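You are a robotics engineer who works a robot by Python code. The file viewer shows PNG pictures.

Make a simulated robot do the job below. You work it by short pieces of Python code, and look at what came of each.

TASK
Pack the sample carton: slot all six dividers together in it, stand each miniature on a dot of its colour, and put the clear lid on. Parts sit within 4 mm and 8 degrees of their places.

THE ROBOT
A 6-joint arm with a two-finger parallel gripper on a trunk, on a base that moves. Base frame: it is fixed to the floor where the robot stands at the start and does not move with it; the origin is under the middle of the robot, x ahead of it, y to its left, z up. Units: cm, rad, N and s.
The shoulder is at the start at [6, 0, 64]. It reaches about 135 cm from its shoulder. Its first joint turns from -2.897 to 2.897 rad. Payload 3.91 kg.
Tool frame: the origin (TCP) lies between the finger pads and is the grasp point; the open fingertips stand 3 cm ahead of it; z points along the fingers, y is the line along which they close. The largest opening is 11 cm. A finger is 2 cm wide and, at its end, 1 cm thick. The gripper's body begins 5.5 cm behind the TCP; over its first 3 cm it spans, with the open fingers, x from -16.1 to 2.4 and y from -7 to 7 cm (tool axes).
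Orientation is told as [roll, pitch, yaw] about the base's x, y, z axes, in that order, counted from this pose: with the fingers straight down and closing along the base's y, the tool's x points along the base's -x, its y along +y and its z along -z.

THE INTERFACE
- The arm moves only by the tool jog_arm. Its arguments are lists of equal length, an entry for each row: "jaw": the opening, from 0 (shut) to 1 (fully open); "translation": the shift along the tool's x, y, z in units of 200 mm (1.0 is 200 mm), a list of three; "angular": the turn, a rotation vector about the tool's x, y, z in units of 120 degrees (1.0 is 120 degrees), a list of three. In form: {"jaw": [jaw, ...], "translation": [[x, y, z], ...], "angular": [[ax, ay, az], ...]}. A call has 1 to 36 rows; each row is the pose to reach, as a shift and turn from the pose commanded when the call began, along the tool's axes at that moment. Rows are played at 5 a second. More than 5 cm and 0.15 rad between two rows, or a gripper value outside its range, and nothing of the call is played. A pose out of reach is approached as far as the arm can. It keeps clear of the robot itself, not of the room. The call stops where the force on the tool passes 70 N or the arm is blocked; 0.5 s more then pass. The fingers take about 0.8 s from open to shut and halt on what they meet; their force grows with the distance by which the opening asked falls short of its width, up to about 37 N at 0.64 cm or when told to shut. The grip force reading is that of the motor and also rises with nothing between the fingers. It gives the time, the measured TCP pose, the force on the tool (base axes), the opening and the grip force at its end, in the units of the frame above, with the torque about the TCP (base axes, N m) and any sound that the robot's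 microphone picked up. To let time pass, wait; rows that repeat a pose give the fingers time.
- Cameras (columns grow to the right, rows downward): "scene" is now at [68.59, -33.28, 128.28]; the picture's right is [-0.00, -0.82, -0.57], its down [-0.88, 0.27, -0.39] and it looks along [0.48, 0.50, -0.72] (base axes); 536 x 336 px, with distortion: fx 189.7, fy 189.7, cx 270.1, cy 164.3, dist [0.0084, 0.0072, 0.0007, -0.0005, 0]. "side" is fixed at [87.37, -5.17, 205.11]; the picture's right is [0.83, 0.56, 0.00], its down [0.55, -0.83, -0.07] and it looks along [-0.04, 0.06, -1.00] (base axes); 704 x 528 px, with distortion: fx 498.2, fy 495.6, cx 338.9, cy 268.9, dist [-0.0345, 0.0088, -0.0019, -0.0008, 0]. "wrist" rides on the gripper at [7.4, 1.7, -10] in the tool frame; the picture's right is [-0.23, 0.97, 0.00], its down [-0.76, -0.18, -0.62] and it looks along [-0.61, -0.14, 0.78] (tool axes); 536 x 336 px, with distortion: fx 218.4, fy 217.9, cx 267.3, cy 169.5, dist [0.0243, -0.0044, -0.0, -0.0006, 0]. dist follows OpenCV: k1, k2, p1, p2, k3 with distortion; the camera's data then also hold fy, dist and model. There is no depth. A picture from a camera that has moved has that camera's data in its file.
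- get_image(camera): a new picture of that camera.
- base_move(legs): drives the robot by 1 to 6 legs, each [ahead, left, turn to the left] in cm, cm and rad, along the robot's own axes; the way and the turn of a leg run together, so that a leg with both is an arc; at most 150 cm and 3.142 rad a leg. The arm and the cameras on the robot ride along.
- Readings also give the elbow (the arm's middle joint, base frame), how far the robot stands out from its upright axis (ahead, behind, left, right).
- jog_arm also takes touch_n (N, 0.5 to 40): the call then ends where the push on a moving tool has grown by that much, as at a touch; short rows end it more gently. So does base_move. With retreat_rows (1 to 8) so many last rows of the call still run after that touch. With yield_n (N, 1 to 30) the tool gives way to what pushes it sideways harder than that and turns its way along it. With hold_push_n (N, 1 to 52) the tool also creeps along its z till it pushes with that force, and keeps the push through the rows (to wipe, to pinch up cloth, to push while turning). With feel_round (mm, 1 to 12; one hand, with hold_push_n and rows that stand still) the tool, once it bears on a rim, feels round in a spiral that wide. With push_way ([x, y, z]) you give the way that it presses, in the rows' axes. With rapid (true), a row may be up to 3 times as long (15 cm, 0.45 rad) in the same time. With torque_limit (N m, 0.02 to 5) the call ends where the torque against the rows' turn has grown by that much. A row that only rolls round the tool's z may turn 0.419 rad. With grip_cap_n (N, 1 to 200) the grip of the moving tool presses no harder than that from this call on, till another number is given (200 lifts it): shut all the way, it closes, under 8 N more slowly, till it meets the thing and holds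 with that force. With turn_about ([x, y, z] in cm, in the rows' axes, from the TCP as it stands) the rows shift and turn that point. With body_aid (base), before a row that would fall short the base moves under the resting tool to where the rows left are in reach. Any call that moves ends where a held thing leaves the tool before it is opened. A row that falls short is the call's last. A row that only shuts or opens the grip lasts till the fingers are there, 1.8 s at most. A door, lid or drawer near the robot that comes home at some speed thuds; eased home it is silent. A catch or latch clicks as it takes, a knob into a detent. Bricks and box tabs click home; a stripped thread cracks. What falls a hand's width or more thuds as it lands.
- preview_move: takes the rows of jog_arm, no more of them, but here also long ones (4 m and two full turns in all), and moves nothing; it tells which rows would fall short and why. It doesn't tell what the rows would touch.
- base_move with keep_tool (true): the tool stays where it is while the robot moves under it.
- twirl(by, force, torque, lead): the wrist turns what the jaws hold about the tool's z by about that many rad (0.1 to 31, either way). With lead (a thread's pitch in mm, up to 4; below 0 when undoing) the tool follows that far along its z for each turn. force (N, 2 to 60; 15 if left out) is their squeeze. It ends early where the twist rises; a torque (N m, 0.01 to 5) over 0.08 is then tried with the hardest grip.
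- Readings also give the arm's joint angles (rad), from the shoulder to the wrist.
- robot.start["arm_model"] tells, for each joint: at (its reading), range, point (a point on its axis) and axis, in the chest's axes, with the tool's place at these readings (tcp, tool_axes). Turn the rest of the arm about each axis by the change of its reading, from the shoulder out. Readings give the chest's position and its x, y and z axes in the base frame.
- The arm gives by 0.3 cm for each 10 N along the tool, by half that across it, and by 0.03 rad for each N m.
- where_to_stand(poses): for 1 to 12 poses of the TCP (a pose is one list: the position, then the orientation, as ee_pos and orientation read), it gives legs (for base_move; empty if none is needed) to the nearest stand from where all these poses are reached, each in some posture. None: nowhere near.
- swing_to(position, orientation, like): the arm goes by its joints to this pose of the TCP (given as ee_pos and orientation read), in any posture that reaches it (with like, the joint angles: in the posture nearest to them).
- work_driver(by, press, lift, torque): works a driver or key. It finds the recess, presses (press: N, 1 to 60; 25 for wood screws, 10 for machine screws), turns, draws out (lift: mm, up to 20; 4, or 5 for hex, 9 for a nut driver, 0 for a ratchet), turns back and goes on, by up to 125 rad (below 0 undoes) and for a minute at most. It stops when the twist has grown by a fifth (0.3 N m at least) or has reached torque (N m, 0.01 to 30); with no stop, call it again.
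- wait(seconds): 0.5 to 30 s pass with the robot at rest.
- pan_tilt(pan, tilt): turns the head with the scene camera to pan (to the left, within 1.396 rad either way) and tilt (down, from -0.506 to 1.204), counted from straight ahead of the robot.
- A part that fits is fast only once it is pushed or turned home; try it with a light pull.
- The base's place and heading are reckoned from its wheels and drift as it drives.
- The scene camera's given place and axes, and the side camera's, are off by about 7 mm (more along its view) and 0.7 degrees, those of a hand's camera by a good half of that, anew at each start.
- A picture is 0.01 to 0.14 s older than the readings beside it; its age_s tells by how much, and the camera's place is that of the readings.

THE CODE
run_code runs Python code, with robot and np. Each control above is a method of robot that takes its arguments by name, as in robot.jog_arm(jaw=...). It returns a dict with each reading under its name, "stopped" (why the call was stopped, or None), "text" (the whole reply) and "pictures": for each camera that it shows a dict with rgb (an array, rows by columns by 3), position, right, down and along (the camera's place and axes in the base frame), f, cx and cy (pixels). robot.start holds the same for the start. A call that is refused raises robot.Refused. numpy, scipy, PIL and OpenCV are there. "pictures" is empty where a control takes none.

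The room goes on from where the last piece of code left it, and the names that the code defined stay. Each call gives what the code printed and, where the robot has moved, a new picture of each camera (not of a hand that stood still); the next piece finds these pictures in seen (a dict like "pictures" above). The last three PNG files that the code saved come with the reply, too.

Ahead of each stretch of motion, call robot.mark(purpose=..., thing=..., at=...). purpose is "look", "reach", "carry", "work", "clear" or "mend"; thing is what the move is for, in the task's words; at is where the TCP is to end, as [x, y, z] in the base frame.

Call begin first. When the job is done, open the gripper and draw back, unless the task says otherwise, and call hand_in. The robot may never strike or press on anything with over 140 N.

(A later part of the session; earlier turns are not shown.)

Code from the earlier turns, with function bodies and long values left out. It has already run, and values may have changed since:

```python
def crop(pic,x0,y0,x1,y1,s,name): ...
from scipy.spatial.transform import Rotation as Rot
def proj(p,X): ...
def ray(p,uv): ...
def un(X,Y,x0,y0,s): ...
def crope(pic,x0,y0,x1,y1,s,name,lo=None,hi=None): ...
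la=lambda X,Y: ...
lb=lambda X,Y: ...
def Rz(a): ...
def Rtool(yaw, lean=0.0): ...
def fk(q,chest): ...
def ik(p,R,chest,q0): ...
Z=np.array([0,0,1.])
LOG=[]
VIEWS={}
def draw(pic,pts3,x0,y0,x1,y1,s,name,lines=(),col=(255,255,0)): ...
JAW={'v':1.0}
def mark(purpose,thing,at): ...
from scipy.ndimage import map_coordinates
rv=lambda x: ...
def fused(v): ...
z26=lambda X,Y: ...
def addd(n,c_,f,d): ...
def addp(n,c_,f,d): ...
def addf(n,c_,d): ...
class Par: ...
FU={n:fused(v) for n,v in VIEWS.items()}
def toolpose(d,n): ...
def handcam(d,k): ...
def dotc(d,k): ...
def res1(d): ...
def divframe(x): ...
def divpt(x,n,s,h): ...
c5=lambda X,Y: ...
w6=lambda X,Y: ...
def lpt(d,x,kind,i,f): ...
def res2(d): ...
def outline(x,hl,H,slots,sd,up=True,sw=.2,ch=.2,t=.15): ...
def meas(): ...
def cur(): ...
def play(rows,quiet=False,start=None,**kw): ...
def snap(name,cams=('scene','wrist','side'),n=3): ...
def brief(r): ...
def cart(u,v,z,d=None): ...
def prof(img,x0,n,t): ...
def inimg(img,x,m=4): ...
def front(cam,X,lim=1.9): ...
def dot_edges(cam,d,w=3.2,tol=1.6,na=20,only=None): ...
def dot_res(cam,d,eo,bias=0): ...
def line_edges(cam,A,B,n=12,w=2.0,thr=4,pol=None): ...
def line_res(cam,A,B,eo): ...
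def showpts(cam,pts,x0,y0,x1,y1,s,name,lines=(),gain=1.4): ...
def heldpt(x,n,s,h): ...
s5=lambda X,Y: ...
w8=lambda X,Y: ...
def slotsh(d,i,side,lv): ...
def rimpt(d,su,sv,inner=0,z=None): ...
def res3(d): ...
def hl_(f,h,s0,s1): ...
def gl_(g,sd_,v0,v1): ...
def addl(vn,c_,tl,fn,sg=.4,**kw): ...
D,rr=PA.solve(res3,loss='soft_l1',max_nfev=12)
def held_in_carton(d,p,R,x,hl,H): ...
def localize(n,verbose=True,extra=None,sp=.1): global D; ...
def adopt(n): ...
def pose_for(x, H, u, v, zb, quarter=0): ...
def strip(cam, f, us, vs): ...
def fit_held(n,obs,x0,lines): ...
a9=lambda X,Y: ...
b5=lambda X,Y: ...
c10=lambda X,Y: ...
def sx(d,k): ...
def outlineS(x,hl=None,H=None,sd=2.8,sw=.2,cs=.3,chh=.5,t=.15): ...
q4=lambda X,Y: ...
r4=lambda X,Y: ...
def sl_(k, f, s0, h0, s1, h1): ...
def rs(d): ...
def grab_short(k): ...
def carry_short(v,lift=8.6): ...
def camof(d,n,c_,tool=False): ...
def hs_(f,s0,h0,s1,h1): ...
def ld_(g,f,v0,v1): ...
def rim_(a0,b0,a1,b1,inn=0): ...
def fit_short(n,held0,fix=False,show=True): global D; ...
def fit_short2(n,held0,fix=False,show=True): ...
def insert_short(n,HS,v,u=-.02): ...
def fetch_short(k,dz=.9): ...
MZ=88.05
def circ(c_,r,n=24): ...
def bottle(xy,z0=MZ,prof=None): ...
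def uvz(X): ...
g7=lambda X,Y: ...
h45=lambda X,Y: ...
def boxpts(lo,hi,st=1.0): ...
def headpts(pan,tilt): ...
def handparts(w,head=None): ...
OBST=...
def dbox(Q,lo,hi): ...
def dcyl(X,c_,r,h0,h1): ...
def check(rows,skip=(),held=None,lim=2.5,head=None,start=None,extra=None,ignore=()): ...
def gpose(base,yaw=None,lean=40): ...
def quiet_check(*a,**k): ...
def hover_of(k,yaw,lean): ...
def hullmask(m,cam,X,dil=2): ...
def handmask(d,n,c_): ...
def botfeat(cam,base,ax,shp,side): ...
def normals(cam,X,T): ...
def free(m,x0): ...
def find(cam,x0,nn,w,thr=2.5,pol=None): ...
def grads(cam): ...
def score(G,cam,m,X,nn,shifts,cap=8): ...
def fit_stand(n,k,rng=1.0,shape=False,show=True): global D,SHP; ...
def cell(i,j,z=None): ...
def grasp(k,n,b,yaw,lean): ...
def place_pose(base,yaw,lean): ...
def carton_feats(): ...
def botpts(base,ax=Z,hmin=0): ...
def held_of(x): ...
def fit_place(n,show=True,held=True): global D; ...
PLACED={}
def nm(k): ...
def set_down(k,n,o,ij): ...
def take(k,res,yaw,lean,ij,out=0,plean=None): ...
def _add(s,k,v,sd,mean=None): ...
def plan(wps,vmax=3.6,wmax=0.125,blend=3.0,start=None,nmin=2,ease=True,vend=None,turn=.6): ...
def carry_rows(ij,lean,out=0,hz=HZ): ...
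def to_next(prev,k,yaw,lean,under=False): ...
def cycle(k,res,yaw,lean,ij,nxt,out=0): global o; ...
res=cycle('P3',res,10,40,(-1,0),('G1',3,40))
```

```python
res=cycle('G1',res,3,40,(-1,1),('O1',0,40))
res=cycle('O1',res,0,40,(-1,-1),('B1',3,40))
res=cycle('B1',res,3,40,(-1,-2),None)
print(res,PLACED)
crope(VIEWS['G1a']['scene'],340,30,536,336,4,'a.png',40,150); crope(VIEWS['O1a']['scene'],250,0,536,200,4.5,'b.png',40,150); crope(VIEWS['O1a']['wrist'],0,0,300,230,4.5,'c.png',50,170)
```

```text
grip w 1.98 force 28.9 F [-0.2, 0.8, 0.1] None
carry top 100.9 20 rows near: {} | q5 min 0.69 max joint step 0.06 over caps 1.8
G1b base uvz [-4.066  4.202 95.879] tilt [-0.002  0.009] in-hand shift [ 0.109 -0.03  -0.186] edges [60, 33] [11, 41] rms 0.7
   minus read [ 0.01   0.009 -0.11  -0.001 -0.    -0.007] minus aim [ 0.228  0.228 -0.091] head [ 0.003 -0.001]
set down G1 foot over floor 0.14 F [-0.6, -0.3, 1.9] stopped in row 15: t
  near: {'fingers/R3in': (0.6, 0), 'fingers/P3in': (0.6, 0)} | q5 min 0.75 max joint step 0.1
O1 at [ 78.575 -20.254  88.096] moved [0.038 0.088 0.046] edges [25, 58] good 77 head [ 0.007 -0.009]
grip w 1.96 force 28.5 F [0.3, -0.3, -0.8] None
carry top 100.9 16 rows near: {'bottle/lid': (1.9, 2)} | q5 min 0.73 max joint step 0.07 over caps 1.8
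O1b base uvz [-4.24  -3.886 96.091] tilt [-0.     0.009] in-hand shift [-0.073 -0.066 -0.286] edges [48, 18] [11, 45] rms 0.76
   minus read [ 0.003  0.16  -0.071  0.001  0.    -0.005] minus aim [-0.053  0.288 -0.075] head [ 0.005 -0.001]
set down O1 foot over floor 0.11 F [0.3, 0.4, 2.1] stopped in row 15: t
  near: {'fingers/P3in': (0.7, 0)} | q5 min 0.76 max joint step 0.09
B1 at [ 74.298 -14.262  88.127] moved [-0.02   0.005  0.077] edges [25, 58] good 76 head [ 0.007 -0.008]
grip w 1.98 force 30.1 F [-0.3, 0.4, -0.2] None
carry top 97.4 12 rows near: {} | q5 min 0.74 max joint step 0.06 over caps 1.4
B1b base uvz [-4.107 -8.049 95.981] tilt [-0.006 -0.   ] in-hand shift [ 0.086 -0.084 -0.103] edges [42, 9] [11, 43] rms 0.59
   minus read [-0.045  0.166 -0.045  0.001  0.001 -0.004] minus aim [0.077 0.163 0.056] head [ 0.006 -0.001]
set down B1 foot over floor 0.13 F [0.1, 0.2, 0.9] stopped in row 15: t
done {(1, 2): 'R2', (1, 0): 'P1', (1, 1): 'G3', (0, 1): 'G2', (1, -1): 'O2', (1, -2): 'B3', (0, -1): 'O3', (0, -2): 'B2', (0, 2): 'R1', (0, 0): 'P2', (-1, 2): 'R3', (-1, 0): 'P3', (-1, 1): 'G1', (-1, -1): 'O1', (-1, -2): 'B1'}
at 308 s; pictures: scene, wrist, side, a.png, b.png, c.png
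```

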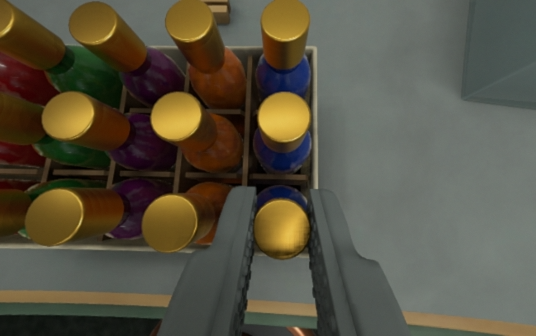

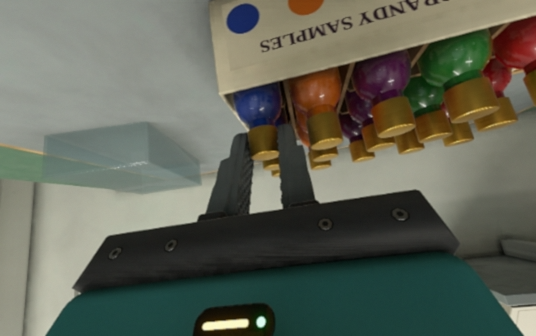

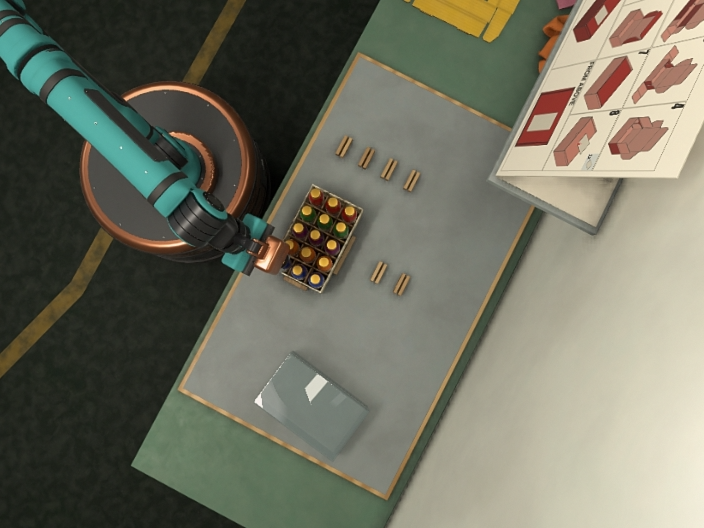

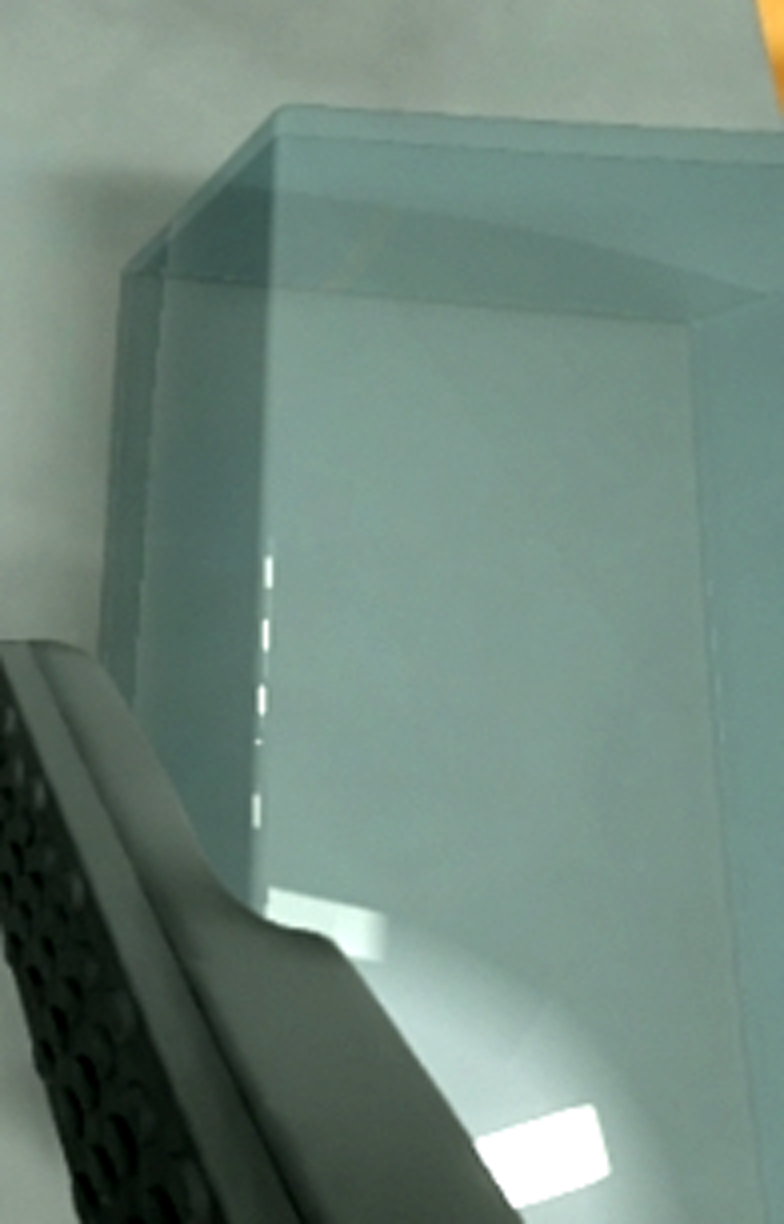

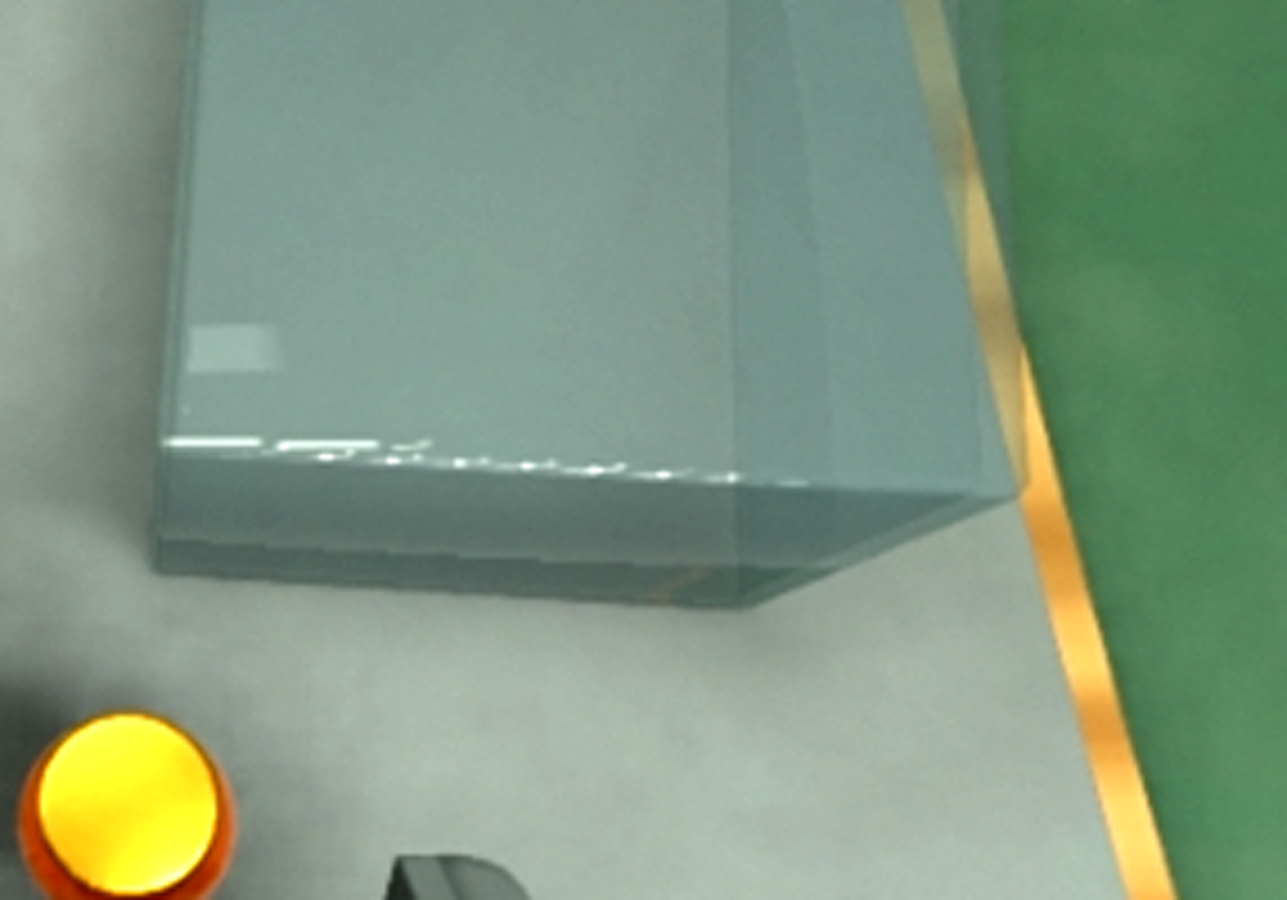

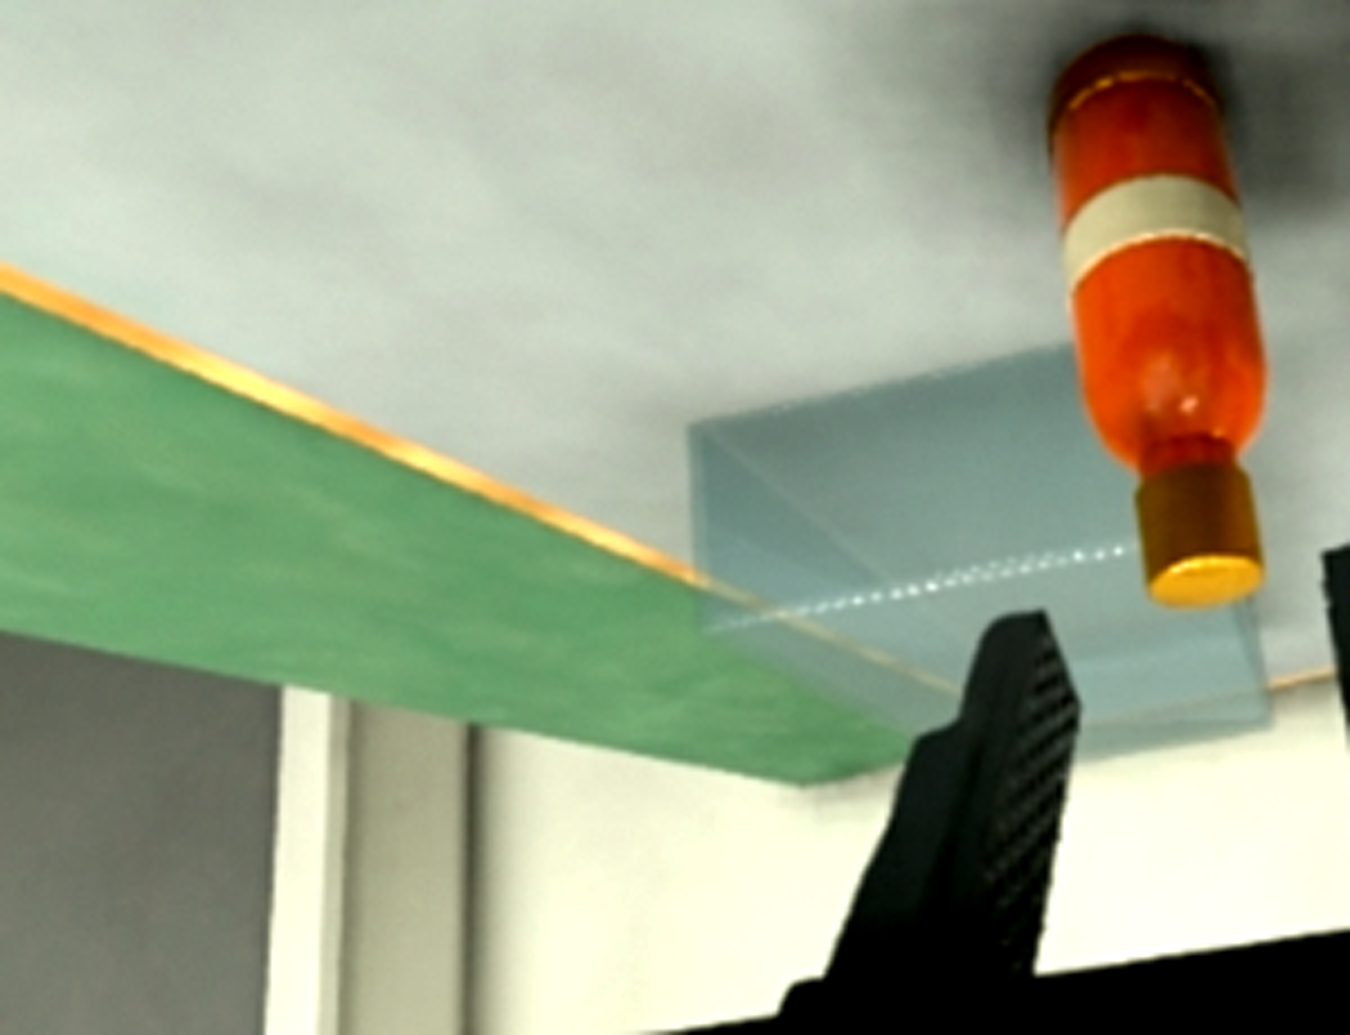

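```python
ga=lambda X,Y:un(X,Y,340,30,4); oa=lambda X,Y:un(X,Y,250,0,4.5); ow=lambda X,Y:un(X,Y,0,0,4.5)
# (sa: +1 far end, sb: +1 left side, level: 1 top, 0 bottom, 's' step)
LP=[('G1a','scene',1,1,1,ga(281,104)),('G1a','scene',1,1,0,ga(121,271)),('O1a','scene',-1,1,1,oa(160,449)),('O1a','scene',-1,-1,1,oa(1020,497)),('O1a','scene',-1,1,0,oa(154,572)),('O1a','scene',-1,-1,0,oa(754,608)),
('O1a','wrist',-1,-1,0,ow(688,425)),('O1a','wrist',-1,-1,1,ow(701,634)),('O1a','wrist',1,1,1,ow(1275,724)),('G1a','wrist',1,1,0,(205.5,141.5)),
('start','side',-1,1,1,lb(405,122)),('start','side',1,1,1,lb(1120,645)),('start','side',1,-1,1,lb(795,1098)),('start','side',-1,-1,1,lb(78,560)),
('start','scene',-1,1,1,la(195,1065)),('start','scene',1,1,1,la(143,362)),('start','scene',1,-1,1,la(665,135)),('start','scene',-1,-1,1,la(880,935)),('start','scene',-1,1,0,la(290,1150)),('start','scene',-1,-1,0,la(908,1045)),
('c1','wrist',-1,1,0,z26(703,329))]
PL=Par();PL.add('lid',[95.3,-28,-.04],[2,2,.2]);PL.add('ld',[10.85,6.75,6.1],1)
for n in('G1a','O1a'): PL.add('v'+n,np.zeros(6),[.08]*3+[.002]*3)
def lidpt(d,a_,b_,h): x,y,t=d['lid']; return np.array([x,y,MZ+.03])+Rz(t)@[a_,b_,h]
def rl(x):
    d=dict(D,**x); return np.concatenate([(proj(camof(d,n,c_),lidpt(x,sa_*x['ld'][0],sb*x['ld'][1],lv*x['ld'][2]))[0]-u)/.6 for n,c_,sa_,sb,lv,u in LP])
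DL,rr=PL.solve(rl,loss='soft_l1'); print(DL,PL.cov[:6]); print((rl(DL)*.6).reshape(-1,2).round(1).T)
for n in('G1a','O1a'): D['v'+n]=DL['v'+n]
def rect(f,a_,b_,h): Q=[f(a_,b_,h),f(-a_,b_,h),f(-a_,-b_,h),f(a_,-b_,h)]; return [(Q[i],Q[(i+1)%4]) for i in range(4)]
f_=lambda a_,b_,h:lidpt(DL,a_,b_,h);LA,LB,LH=DL['ld']
# heights of the line on the walls
for n,u,nrm,off in (('O1a',oa(500,553),np.array([1,0,0.]),-LA),('G1a',ga(150,450),np.array([0,1,0.]),LB)):
    cam=camof(D,n,'scene');d_=Rz(DL['lid'][2]).T@ray(cam,u)[0];o_=Rz(DL['lid'][2]).T@(cam['position']-f_(0,0,0))
    for t in(0,.2,.45): print(n,t,o_+d_*((off-np.sign(off)*t-o_@nrm)/(d_@nrm)))
def showe(cam,box,s,name,lines,lo,hi):
    c2=dict(cam);c2['rgb']=np.clip((cam['rgb'].astype(float)-lo)/(hi-lo)*255,0,255).astype(np.uint8);draw(c2,[],*box,s,name,lines)
showe(camof(D,'G1a','scene'),(355,45,475,135),11,'a.png',[],45,135)
showe(camof(D,'G1a','scene'),(355,45,475,135),11,'b.png',rect(f_,LA,LB,0)+rect(f_,LA,LB,LH)+rect(f_,LA-.45,LB-.45,LH),45,135)
showe(camof(D,'G1a','wrist'),(0,0,230,180),6,'c.png',[],60,160)
```

```text
{'lid': array([ 95.449, -27.833,  -0.034]), 'ld': array([10.851,  6.736,  5.891]), 'vG1a': array([ 0.03 ,  0.032, -0.257,  0.   ,  0.001,  0.   ]), 'vO1a': array([-0.025, -0.023, -0.018,  0.001, -0.   , -0.   ])} [0.047 0.038 0.003 0.045 0.032 0.064]
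[[ -0.5   0.1   1.   -0.4  -0.8  -2.6  -0.2  -1.   -0.9  -3.4   0.2  -0.1  -0.4  -0.   -0.5   0.1  -0.    0.2  -0.8   0.4  -0.2]
 [ -0.2  -0.6   0.2  -1.    0.4   0.3   1.    0.3   1.5 -36.2  -0.1   0.3  -0.4   0.4   0.1  -0.1   0.1  -0.3  -0.4  -0.   -0.5]]
O1a 0 [-10.851  -0.289   2.424]
O1a 0.2 [-10.651  -0.495   1.95 ]
O1a 0.45 [-10.401  -0.753   1.357]
G1a 0 [5.344 6.736 1.871]
G1a 0.2 [5.485 6.536 1.47 ]
G1a 0.45 [5.662 6.286 0.969]
at 308 s; pictures: a.png, b.png, c.png
```

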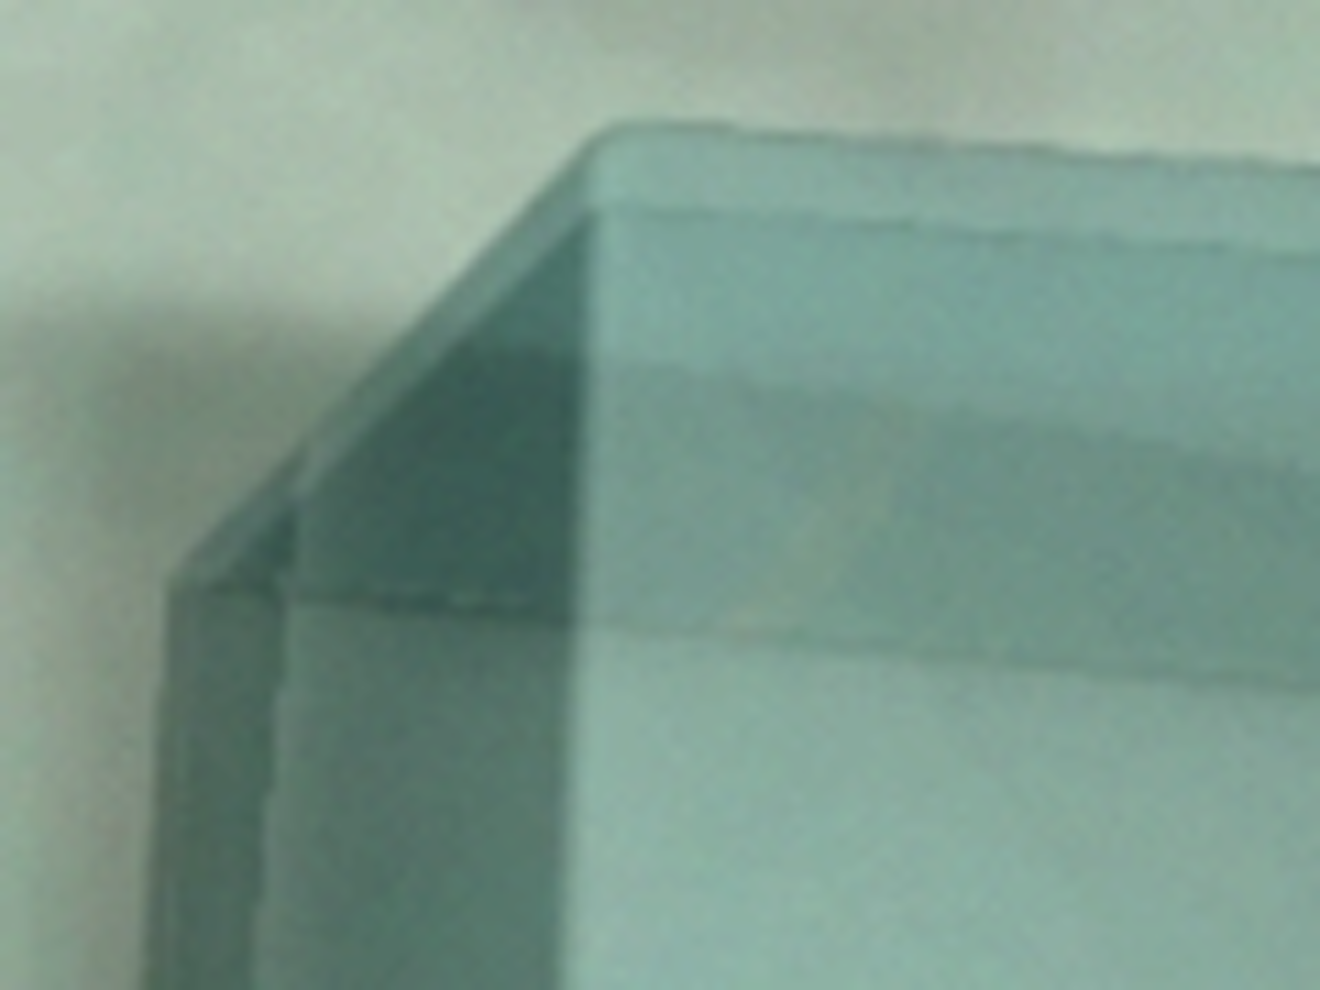

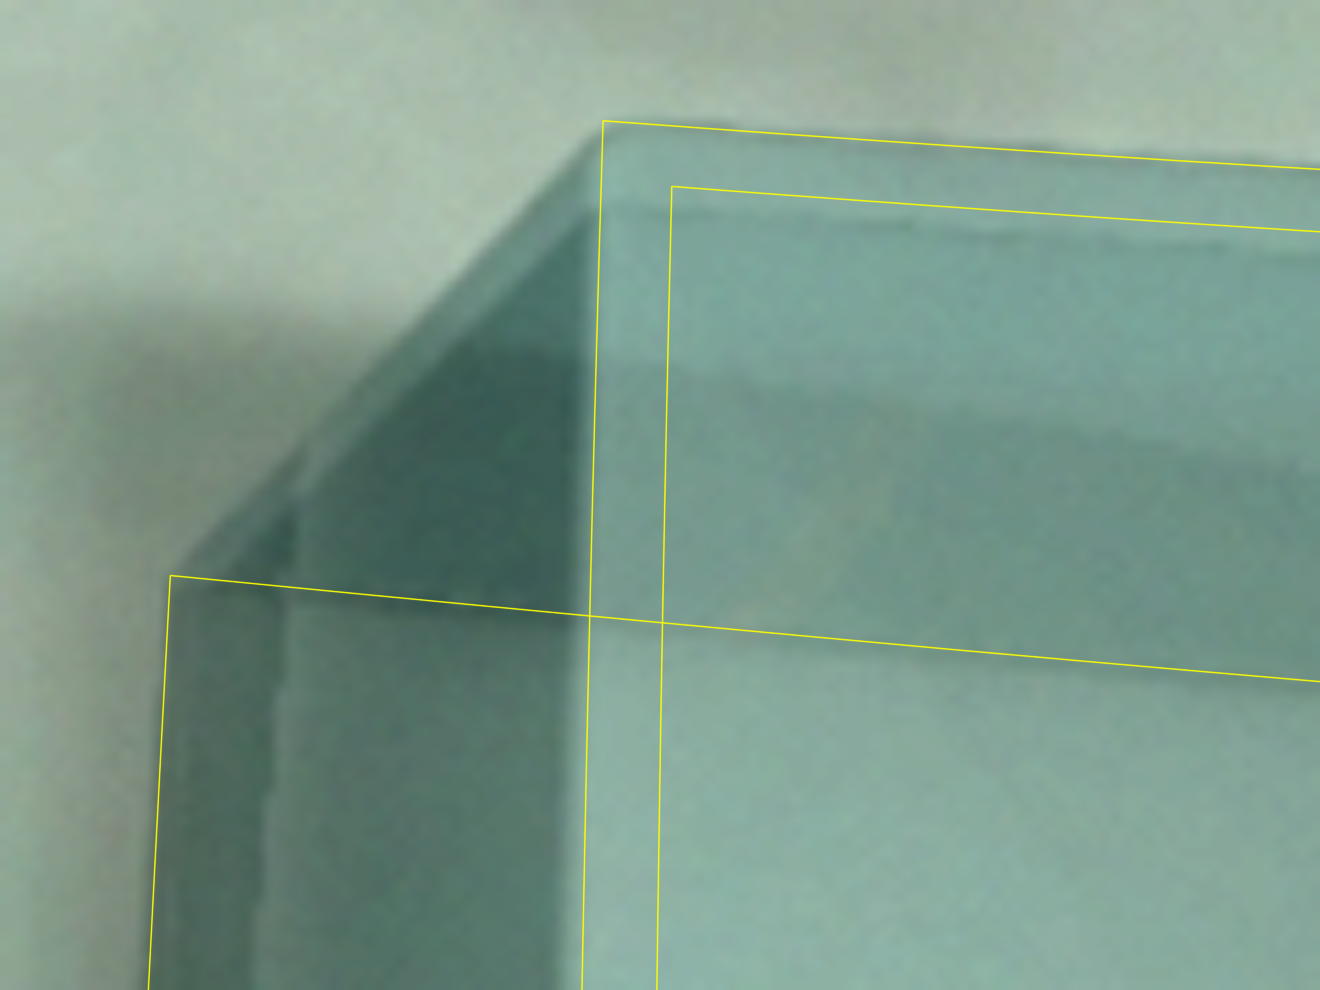

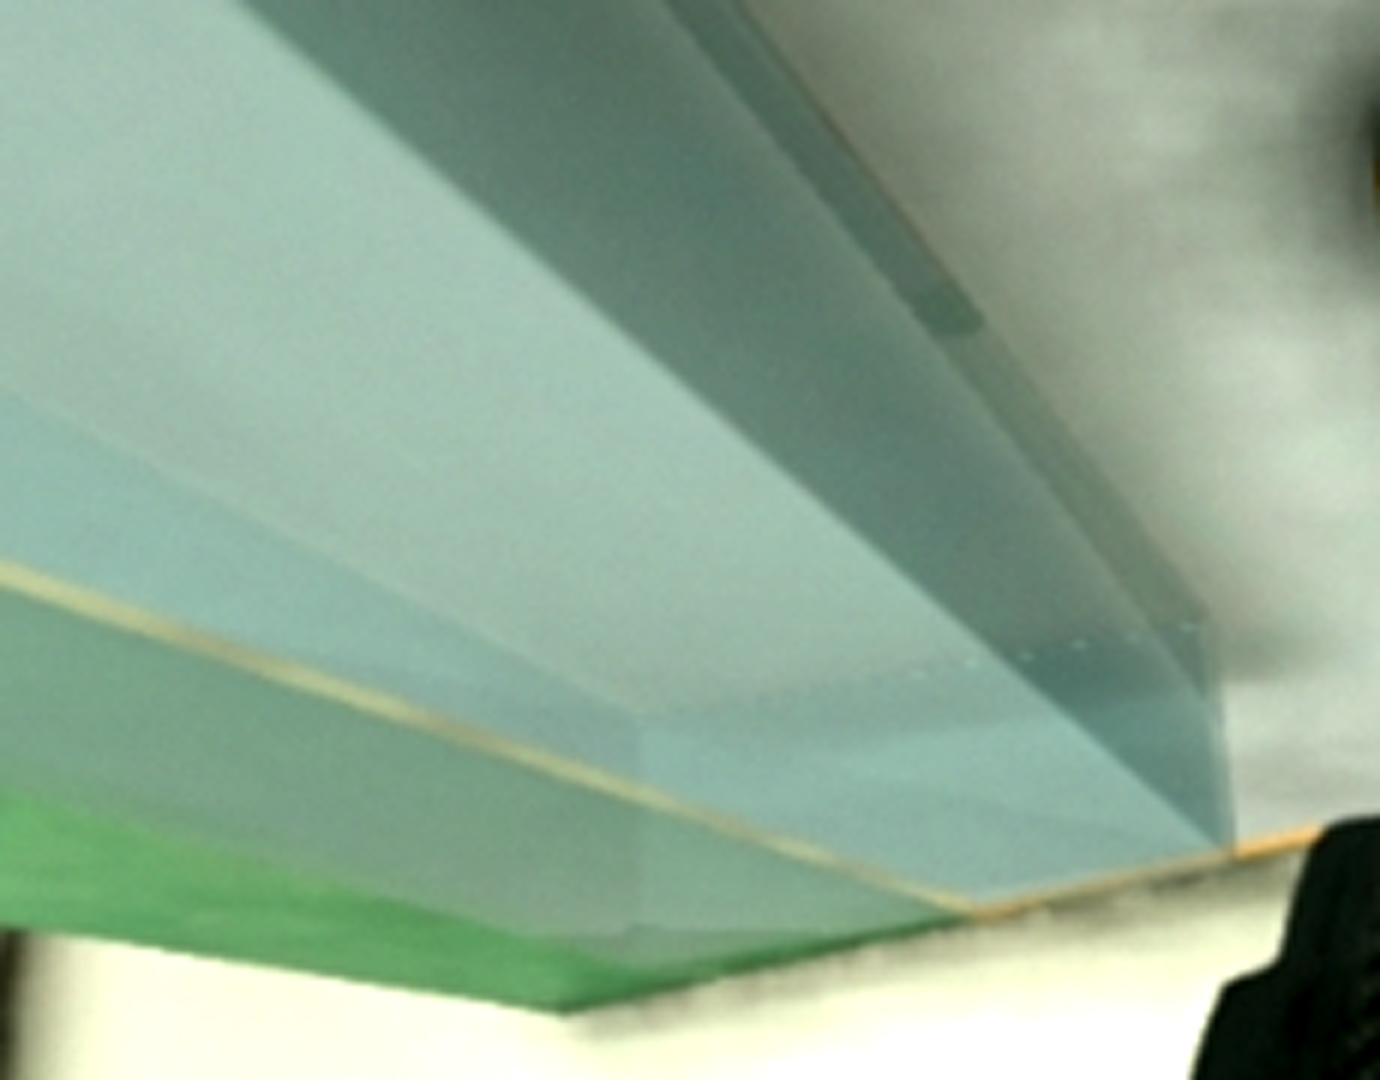

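```python
crope(VIEWS['B1bd']['scene'],330,270,460,336,9,'a.png',10,170)
crope(VIEWS['O3a']['scene'],330,100,450,270,7,'b.png',30,170)
cam=camof(D,'b1','scene'); draw(cam,[],0,0,536,336,2.6,'c.png',circ([-6,-30,0],31)+circ([13.8,.25,0],31))
def Rside(az,pitch,roll=0):
    # fingers point to azimuth az, pitched down; closing axis (tool y) up; head on the right
    return Rz(np.radians(az))@rv([0,np.radians(pitch),0])@rv([np.radians(roll),0,0])@np.array([[0,0,1.],[1,0,0],[0,1,0]])
for bx,by in((-6,-30),(-6,-24),(-10,-30)):
    ch=np.array([bx+6.3,by,63.9]);print('base',bx,by);q=np.array([.2,-.4,2.3,-2,.7,1])
    for nm_,tip,az,pt_ in(('pre',[60,-35.1,91],17,4),('grip',[64.6,-33.7,91],17,4),('up',[66,-33,103.5],25,4),('mid',[72,-22,103.5],60,4),('over',cart(0,-10.1,103),97,4),('down',cart(0,-10.1,99),97,11),('seat',cart(0,-10.4,96.5),97,4)):
        R=Rside(az,pt_);p=np.array(tip)-3*R[:,2];q,e=ik(p,R,ch,q);print('  ',nm_,q,round(e,2),fk(q,ch)[2][2])
```

```text
base -6 -30
   pre [ 0.311 -0.182  2.428 -0.897 -0.818  2.231] 0.0 [ -5.926 -27.937 123.083]
   grip [ 0.248 -0.111  2.363 -0.821 -0.785  2.179] 0.0 [ -1.925 -29.354 123.386]
   up [ 0.284 -0.166  2.158 -1.218 -0.777  2.605] 0.0 [ -5.041 -28.373 123.18 ]
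   mid [ 0.204  0.083  1.9   -1.506 -1.25   2.733] 0.0 [  9.313 -31.764 122.68 ]
   over [-0.004  0.372  1.524 -1.674 -1.661  2.811] 0.0 [ 25.839 -29.746 117.574]
   down [-0.008  0.376  1.539 -1.788 -1.612  2.784] 0.0 [ 26.06  -29.622 117.468]
   seat [-0.     0.405  1.598 -1.684 -1.653  2.703] 0.0 [ 27.566 -29.841 116.712]
base -6 -24
   pre [ 0.449 -0.142  2.392 -1.032 -0.908  2.306] 0.0 [ -3.475 -22.176 123.29 ]
   grip [ 0.377 -0.079  2.332 -0.96  -0.863  2.264] 0.0 [ -0.104 -23.806 123.424]
   up [ 0.402 -0.131  2.126 -1.295 -0.881  2.647] 0.0 [ -2.922 -22.604 123.332]
   mid [ 0.297  0.107  1.871 -1.545 -1.335  2.742] 0.0 [ 10.438 -27.039 122.439]
   over [ 0.072  0.376  1.519 -1.698 -1.733  2.804] 0.0 [ 25.957 -25.714 117.488]
   down [ 0.067  0.379  1.535 -1.815 -1.682  2.769] 0.0 [ 26.16  -25.606 117.393]
   seat [ 0.075  0.408  1.593 -1.717 -1.721  2.696] 0.0 [ 27.68  -25.939 116.613]
base -10 -30
   pre [ 0.283 -0.114  2.366 -0.861 -0.805  2.205] 0.0 [ -6.115 -29.228 123.378]
   grip [ 0.227 -0.045  2.298 -0.796 -0.773  2.163] 0.0 [ -2.14  -30.272 123.398]
   up [ 0.261 -0.099  2.097 -1.198 -0.759  2.589] 0.0 [ -5.274 -29.501 123.406]
   mid [ 0.191  0.147  1.823 -1.505 -1.238  2.746] 0.0 [  8.957 -32.35  121.971]
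   over [-0.004  0.44   1.421 -1.67  -1.665  2.845] 0.0 [ 25.421 -29.741 115.704]
   down [-0.008  0.444  1.437 -1.787 -1.62   2.818] 0.0 [ 25.603 -29.607 115.6  ]
   seat [-0.     0.469  1.497 -1.681 -1.657  2.739] 0.0 [ 26.926 -29.844 114.822]
at 308 s; pictures: a.png, b.png, c.png
```

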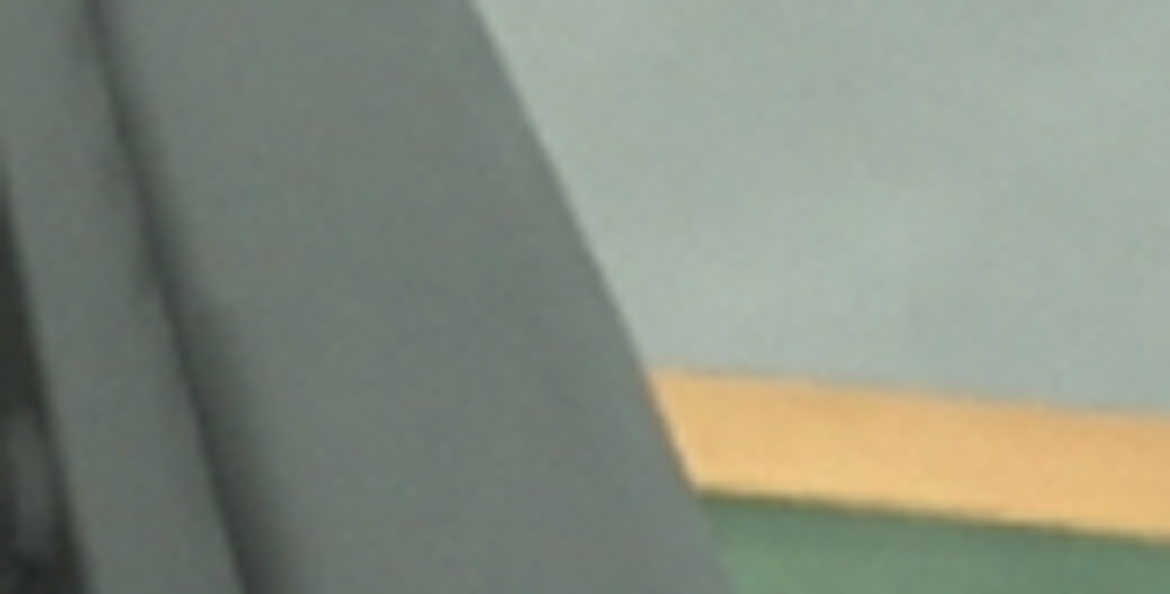

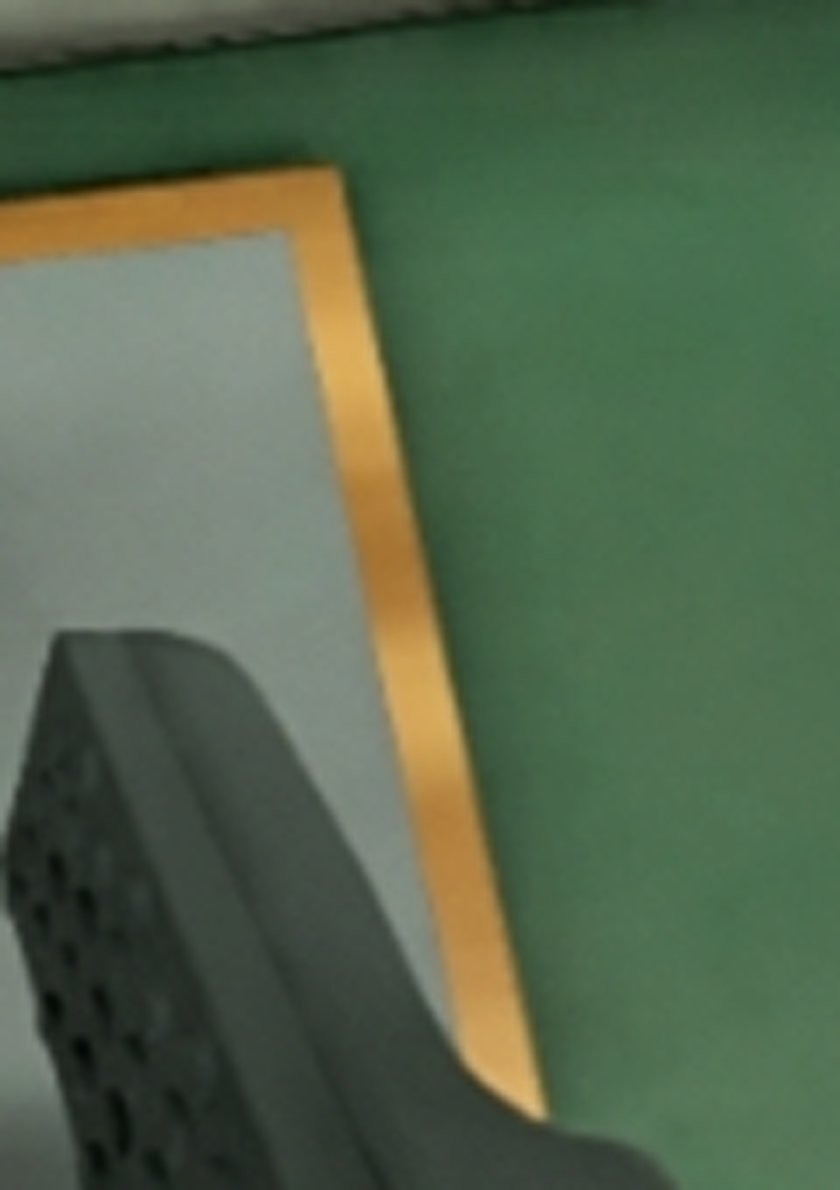

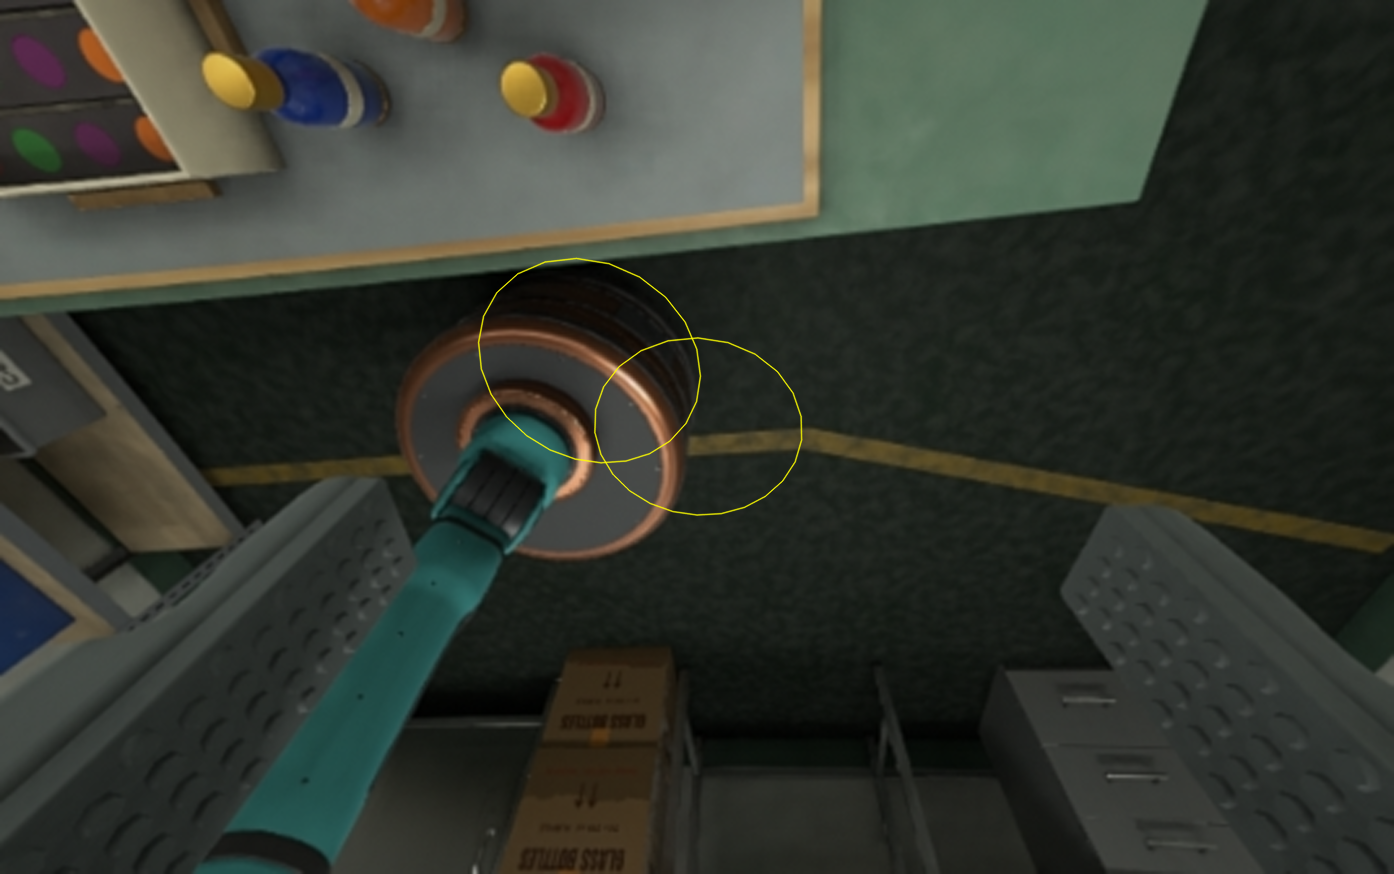

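```python
for n in('P3a','R3a','R1a','B1a'):
    cam=camof(D,n,'scene');c0=uvz(cam['position']);us=np.arange(-16,-11,.05)
    for dv in(-9,9,0):
        x=proj(cam,np.array([cart(u,c0[1]+dv,87.9) for u in us]))
        if inimg(cam['rgb'],x).all():
            pr=np.stack([map_coordinates(cam['rgb'][...,k].astype(float),[x[:,1],x[:,0]],order=1) for k in range(3)],1);g=np.linalg.norm(np.gradient(pr,axis=0),axis=1)
            pk=[round(float(us[i]),2) for i in range(1,len(us)-1) if g[i]>3.5 and g[i]>=g[max(0,i-4):i+5].max()];print(n,c0.round(1),dv,pk)
LX,LY,LT=DL['lid'];LZ=MZ+5.92
def pusher(c_,t,gap,z): return np.array([c_[0],c_[1],z])+Rz(t)@[LA+.95+gap,0,0],Rtool(np.degrees(t))
p,R=cur();ph,Rh=pusher([LX,LY],LT,1.0,LZ+4.6)
OBST.pop('lid');JAW['v']=.26
rows=plan([(p+4.4*Z,R,.26),(np.r_[ph[:2],p[2]+4.2],Rh,.73),(ph,Rh,.73)],blend=[1.6,3])
v=check(rows[1:],start=rows[0][:2],lim=3.5,ignore=[('fingers','B1in')])
if v>.55:
    mark('clear','blue miniature',p+4.4*Z);play([(p,R,.26)],quiet=True)
    mark('reach','clear lid',ph-5.1*Z);play(rows);snap('La');D['vLa']=np.zeros(6);D['hbLa']=D['hb_last'].copy()
    Ls=rect(f_,LA,LB,0)+rect(f_,LA,LB,LH)
    showe(camof(D,'La','scene'),(0,0,536,336),2.6,'a.png',Ls,20,170);showe(camof(D,'La','wrist'),(0,0,536,240),2.6,'b.png',Ls,20,190)
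    crop(VIEWS['La']['side'],255,170,380,305,9,'c.png')
```

```text
P3a [-11.   22.1 107.1] -9 [-14.0]
P3a [-11.   22.1 107.1] 9 [-15.6, -14.0, -12.75, -11.75]
P3a [-11.   22.1 107.1] 0 [-14.1, -12.75, -11.6]
R3a [ -7.9  32.2 107.2] -9 [-12.65]
R3a [ -7.9  32.2 107.2] 9 [-12.6, -11.65]
R3a [ -7.9  32.2 107.2] 0 [-13.85, -12.65, -11.7]
R1a [ -5.4 -31.  107.4] -9 []
R1a [ -5.4 -31.  107.4] 9 [-13.8]
R1a [ -5.4 -31.  107.4] 0 [-14.0, -12.9, -12.0]
  near: {'fingers/O3in': (2.5, 0), 'fingers/B2in': (2.3, 4), 'fingers/O1in': (0.7, 0), 'fingers/B3in': (3.0, 5)} | q5 min 0.78 max joint step 0.17
t 314.0 pos [108.42, -28.26, 98.71] ori [-0.002, -0.002, -0.027] F [0.4, 0.5, -0.2] T [-0.02, -0.03, 0.01] w 7.98 gf 0.0 stopped None
   rows 21 read-aim [0.177 0.007 0.14 ] [-0.002 -0.002  0.007]
at 314 s; pictures: scene, wrist, side, a.png, b.png, c.png
```

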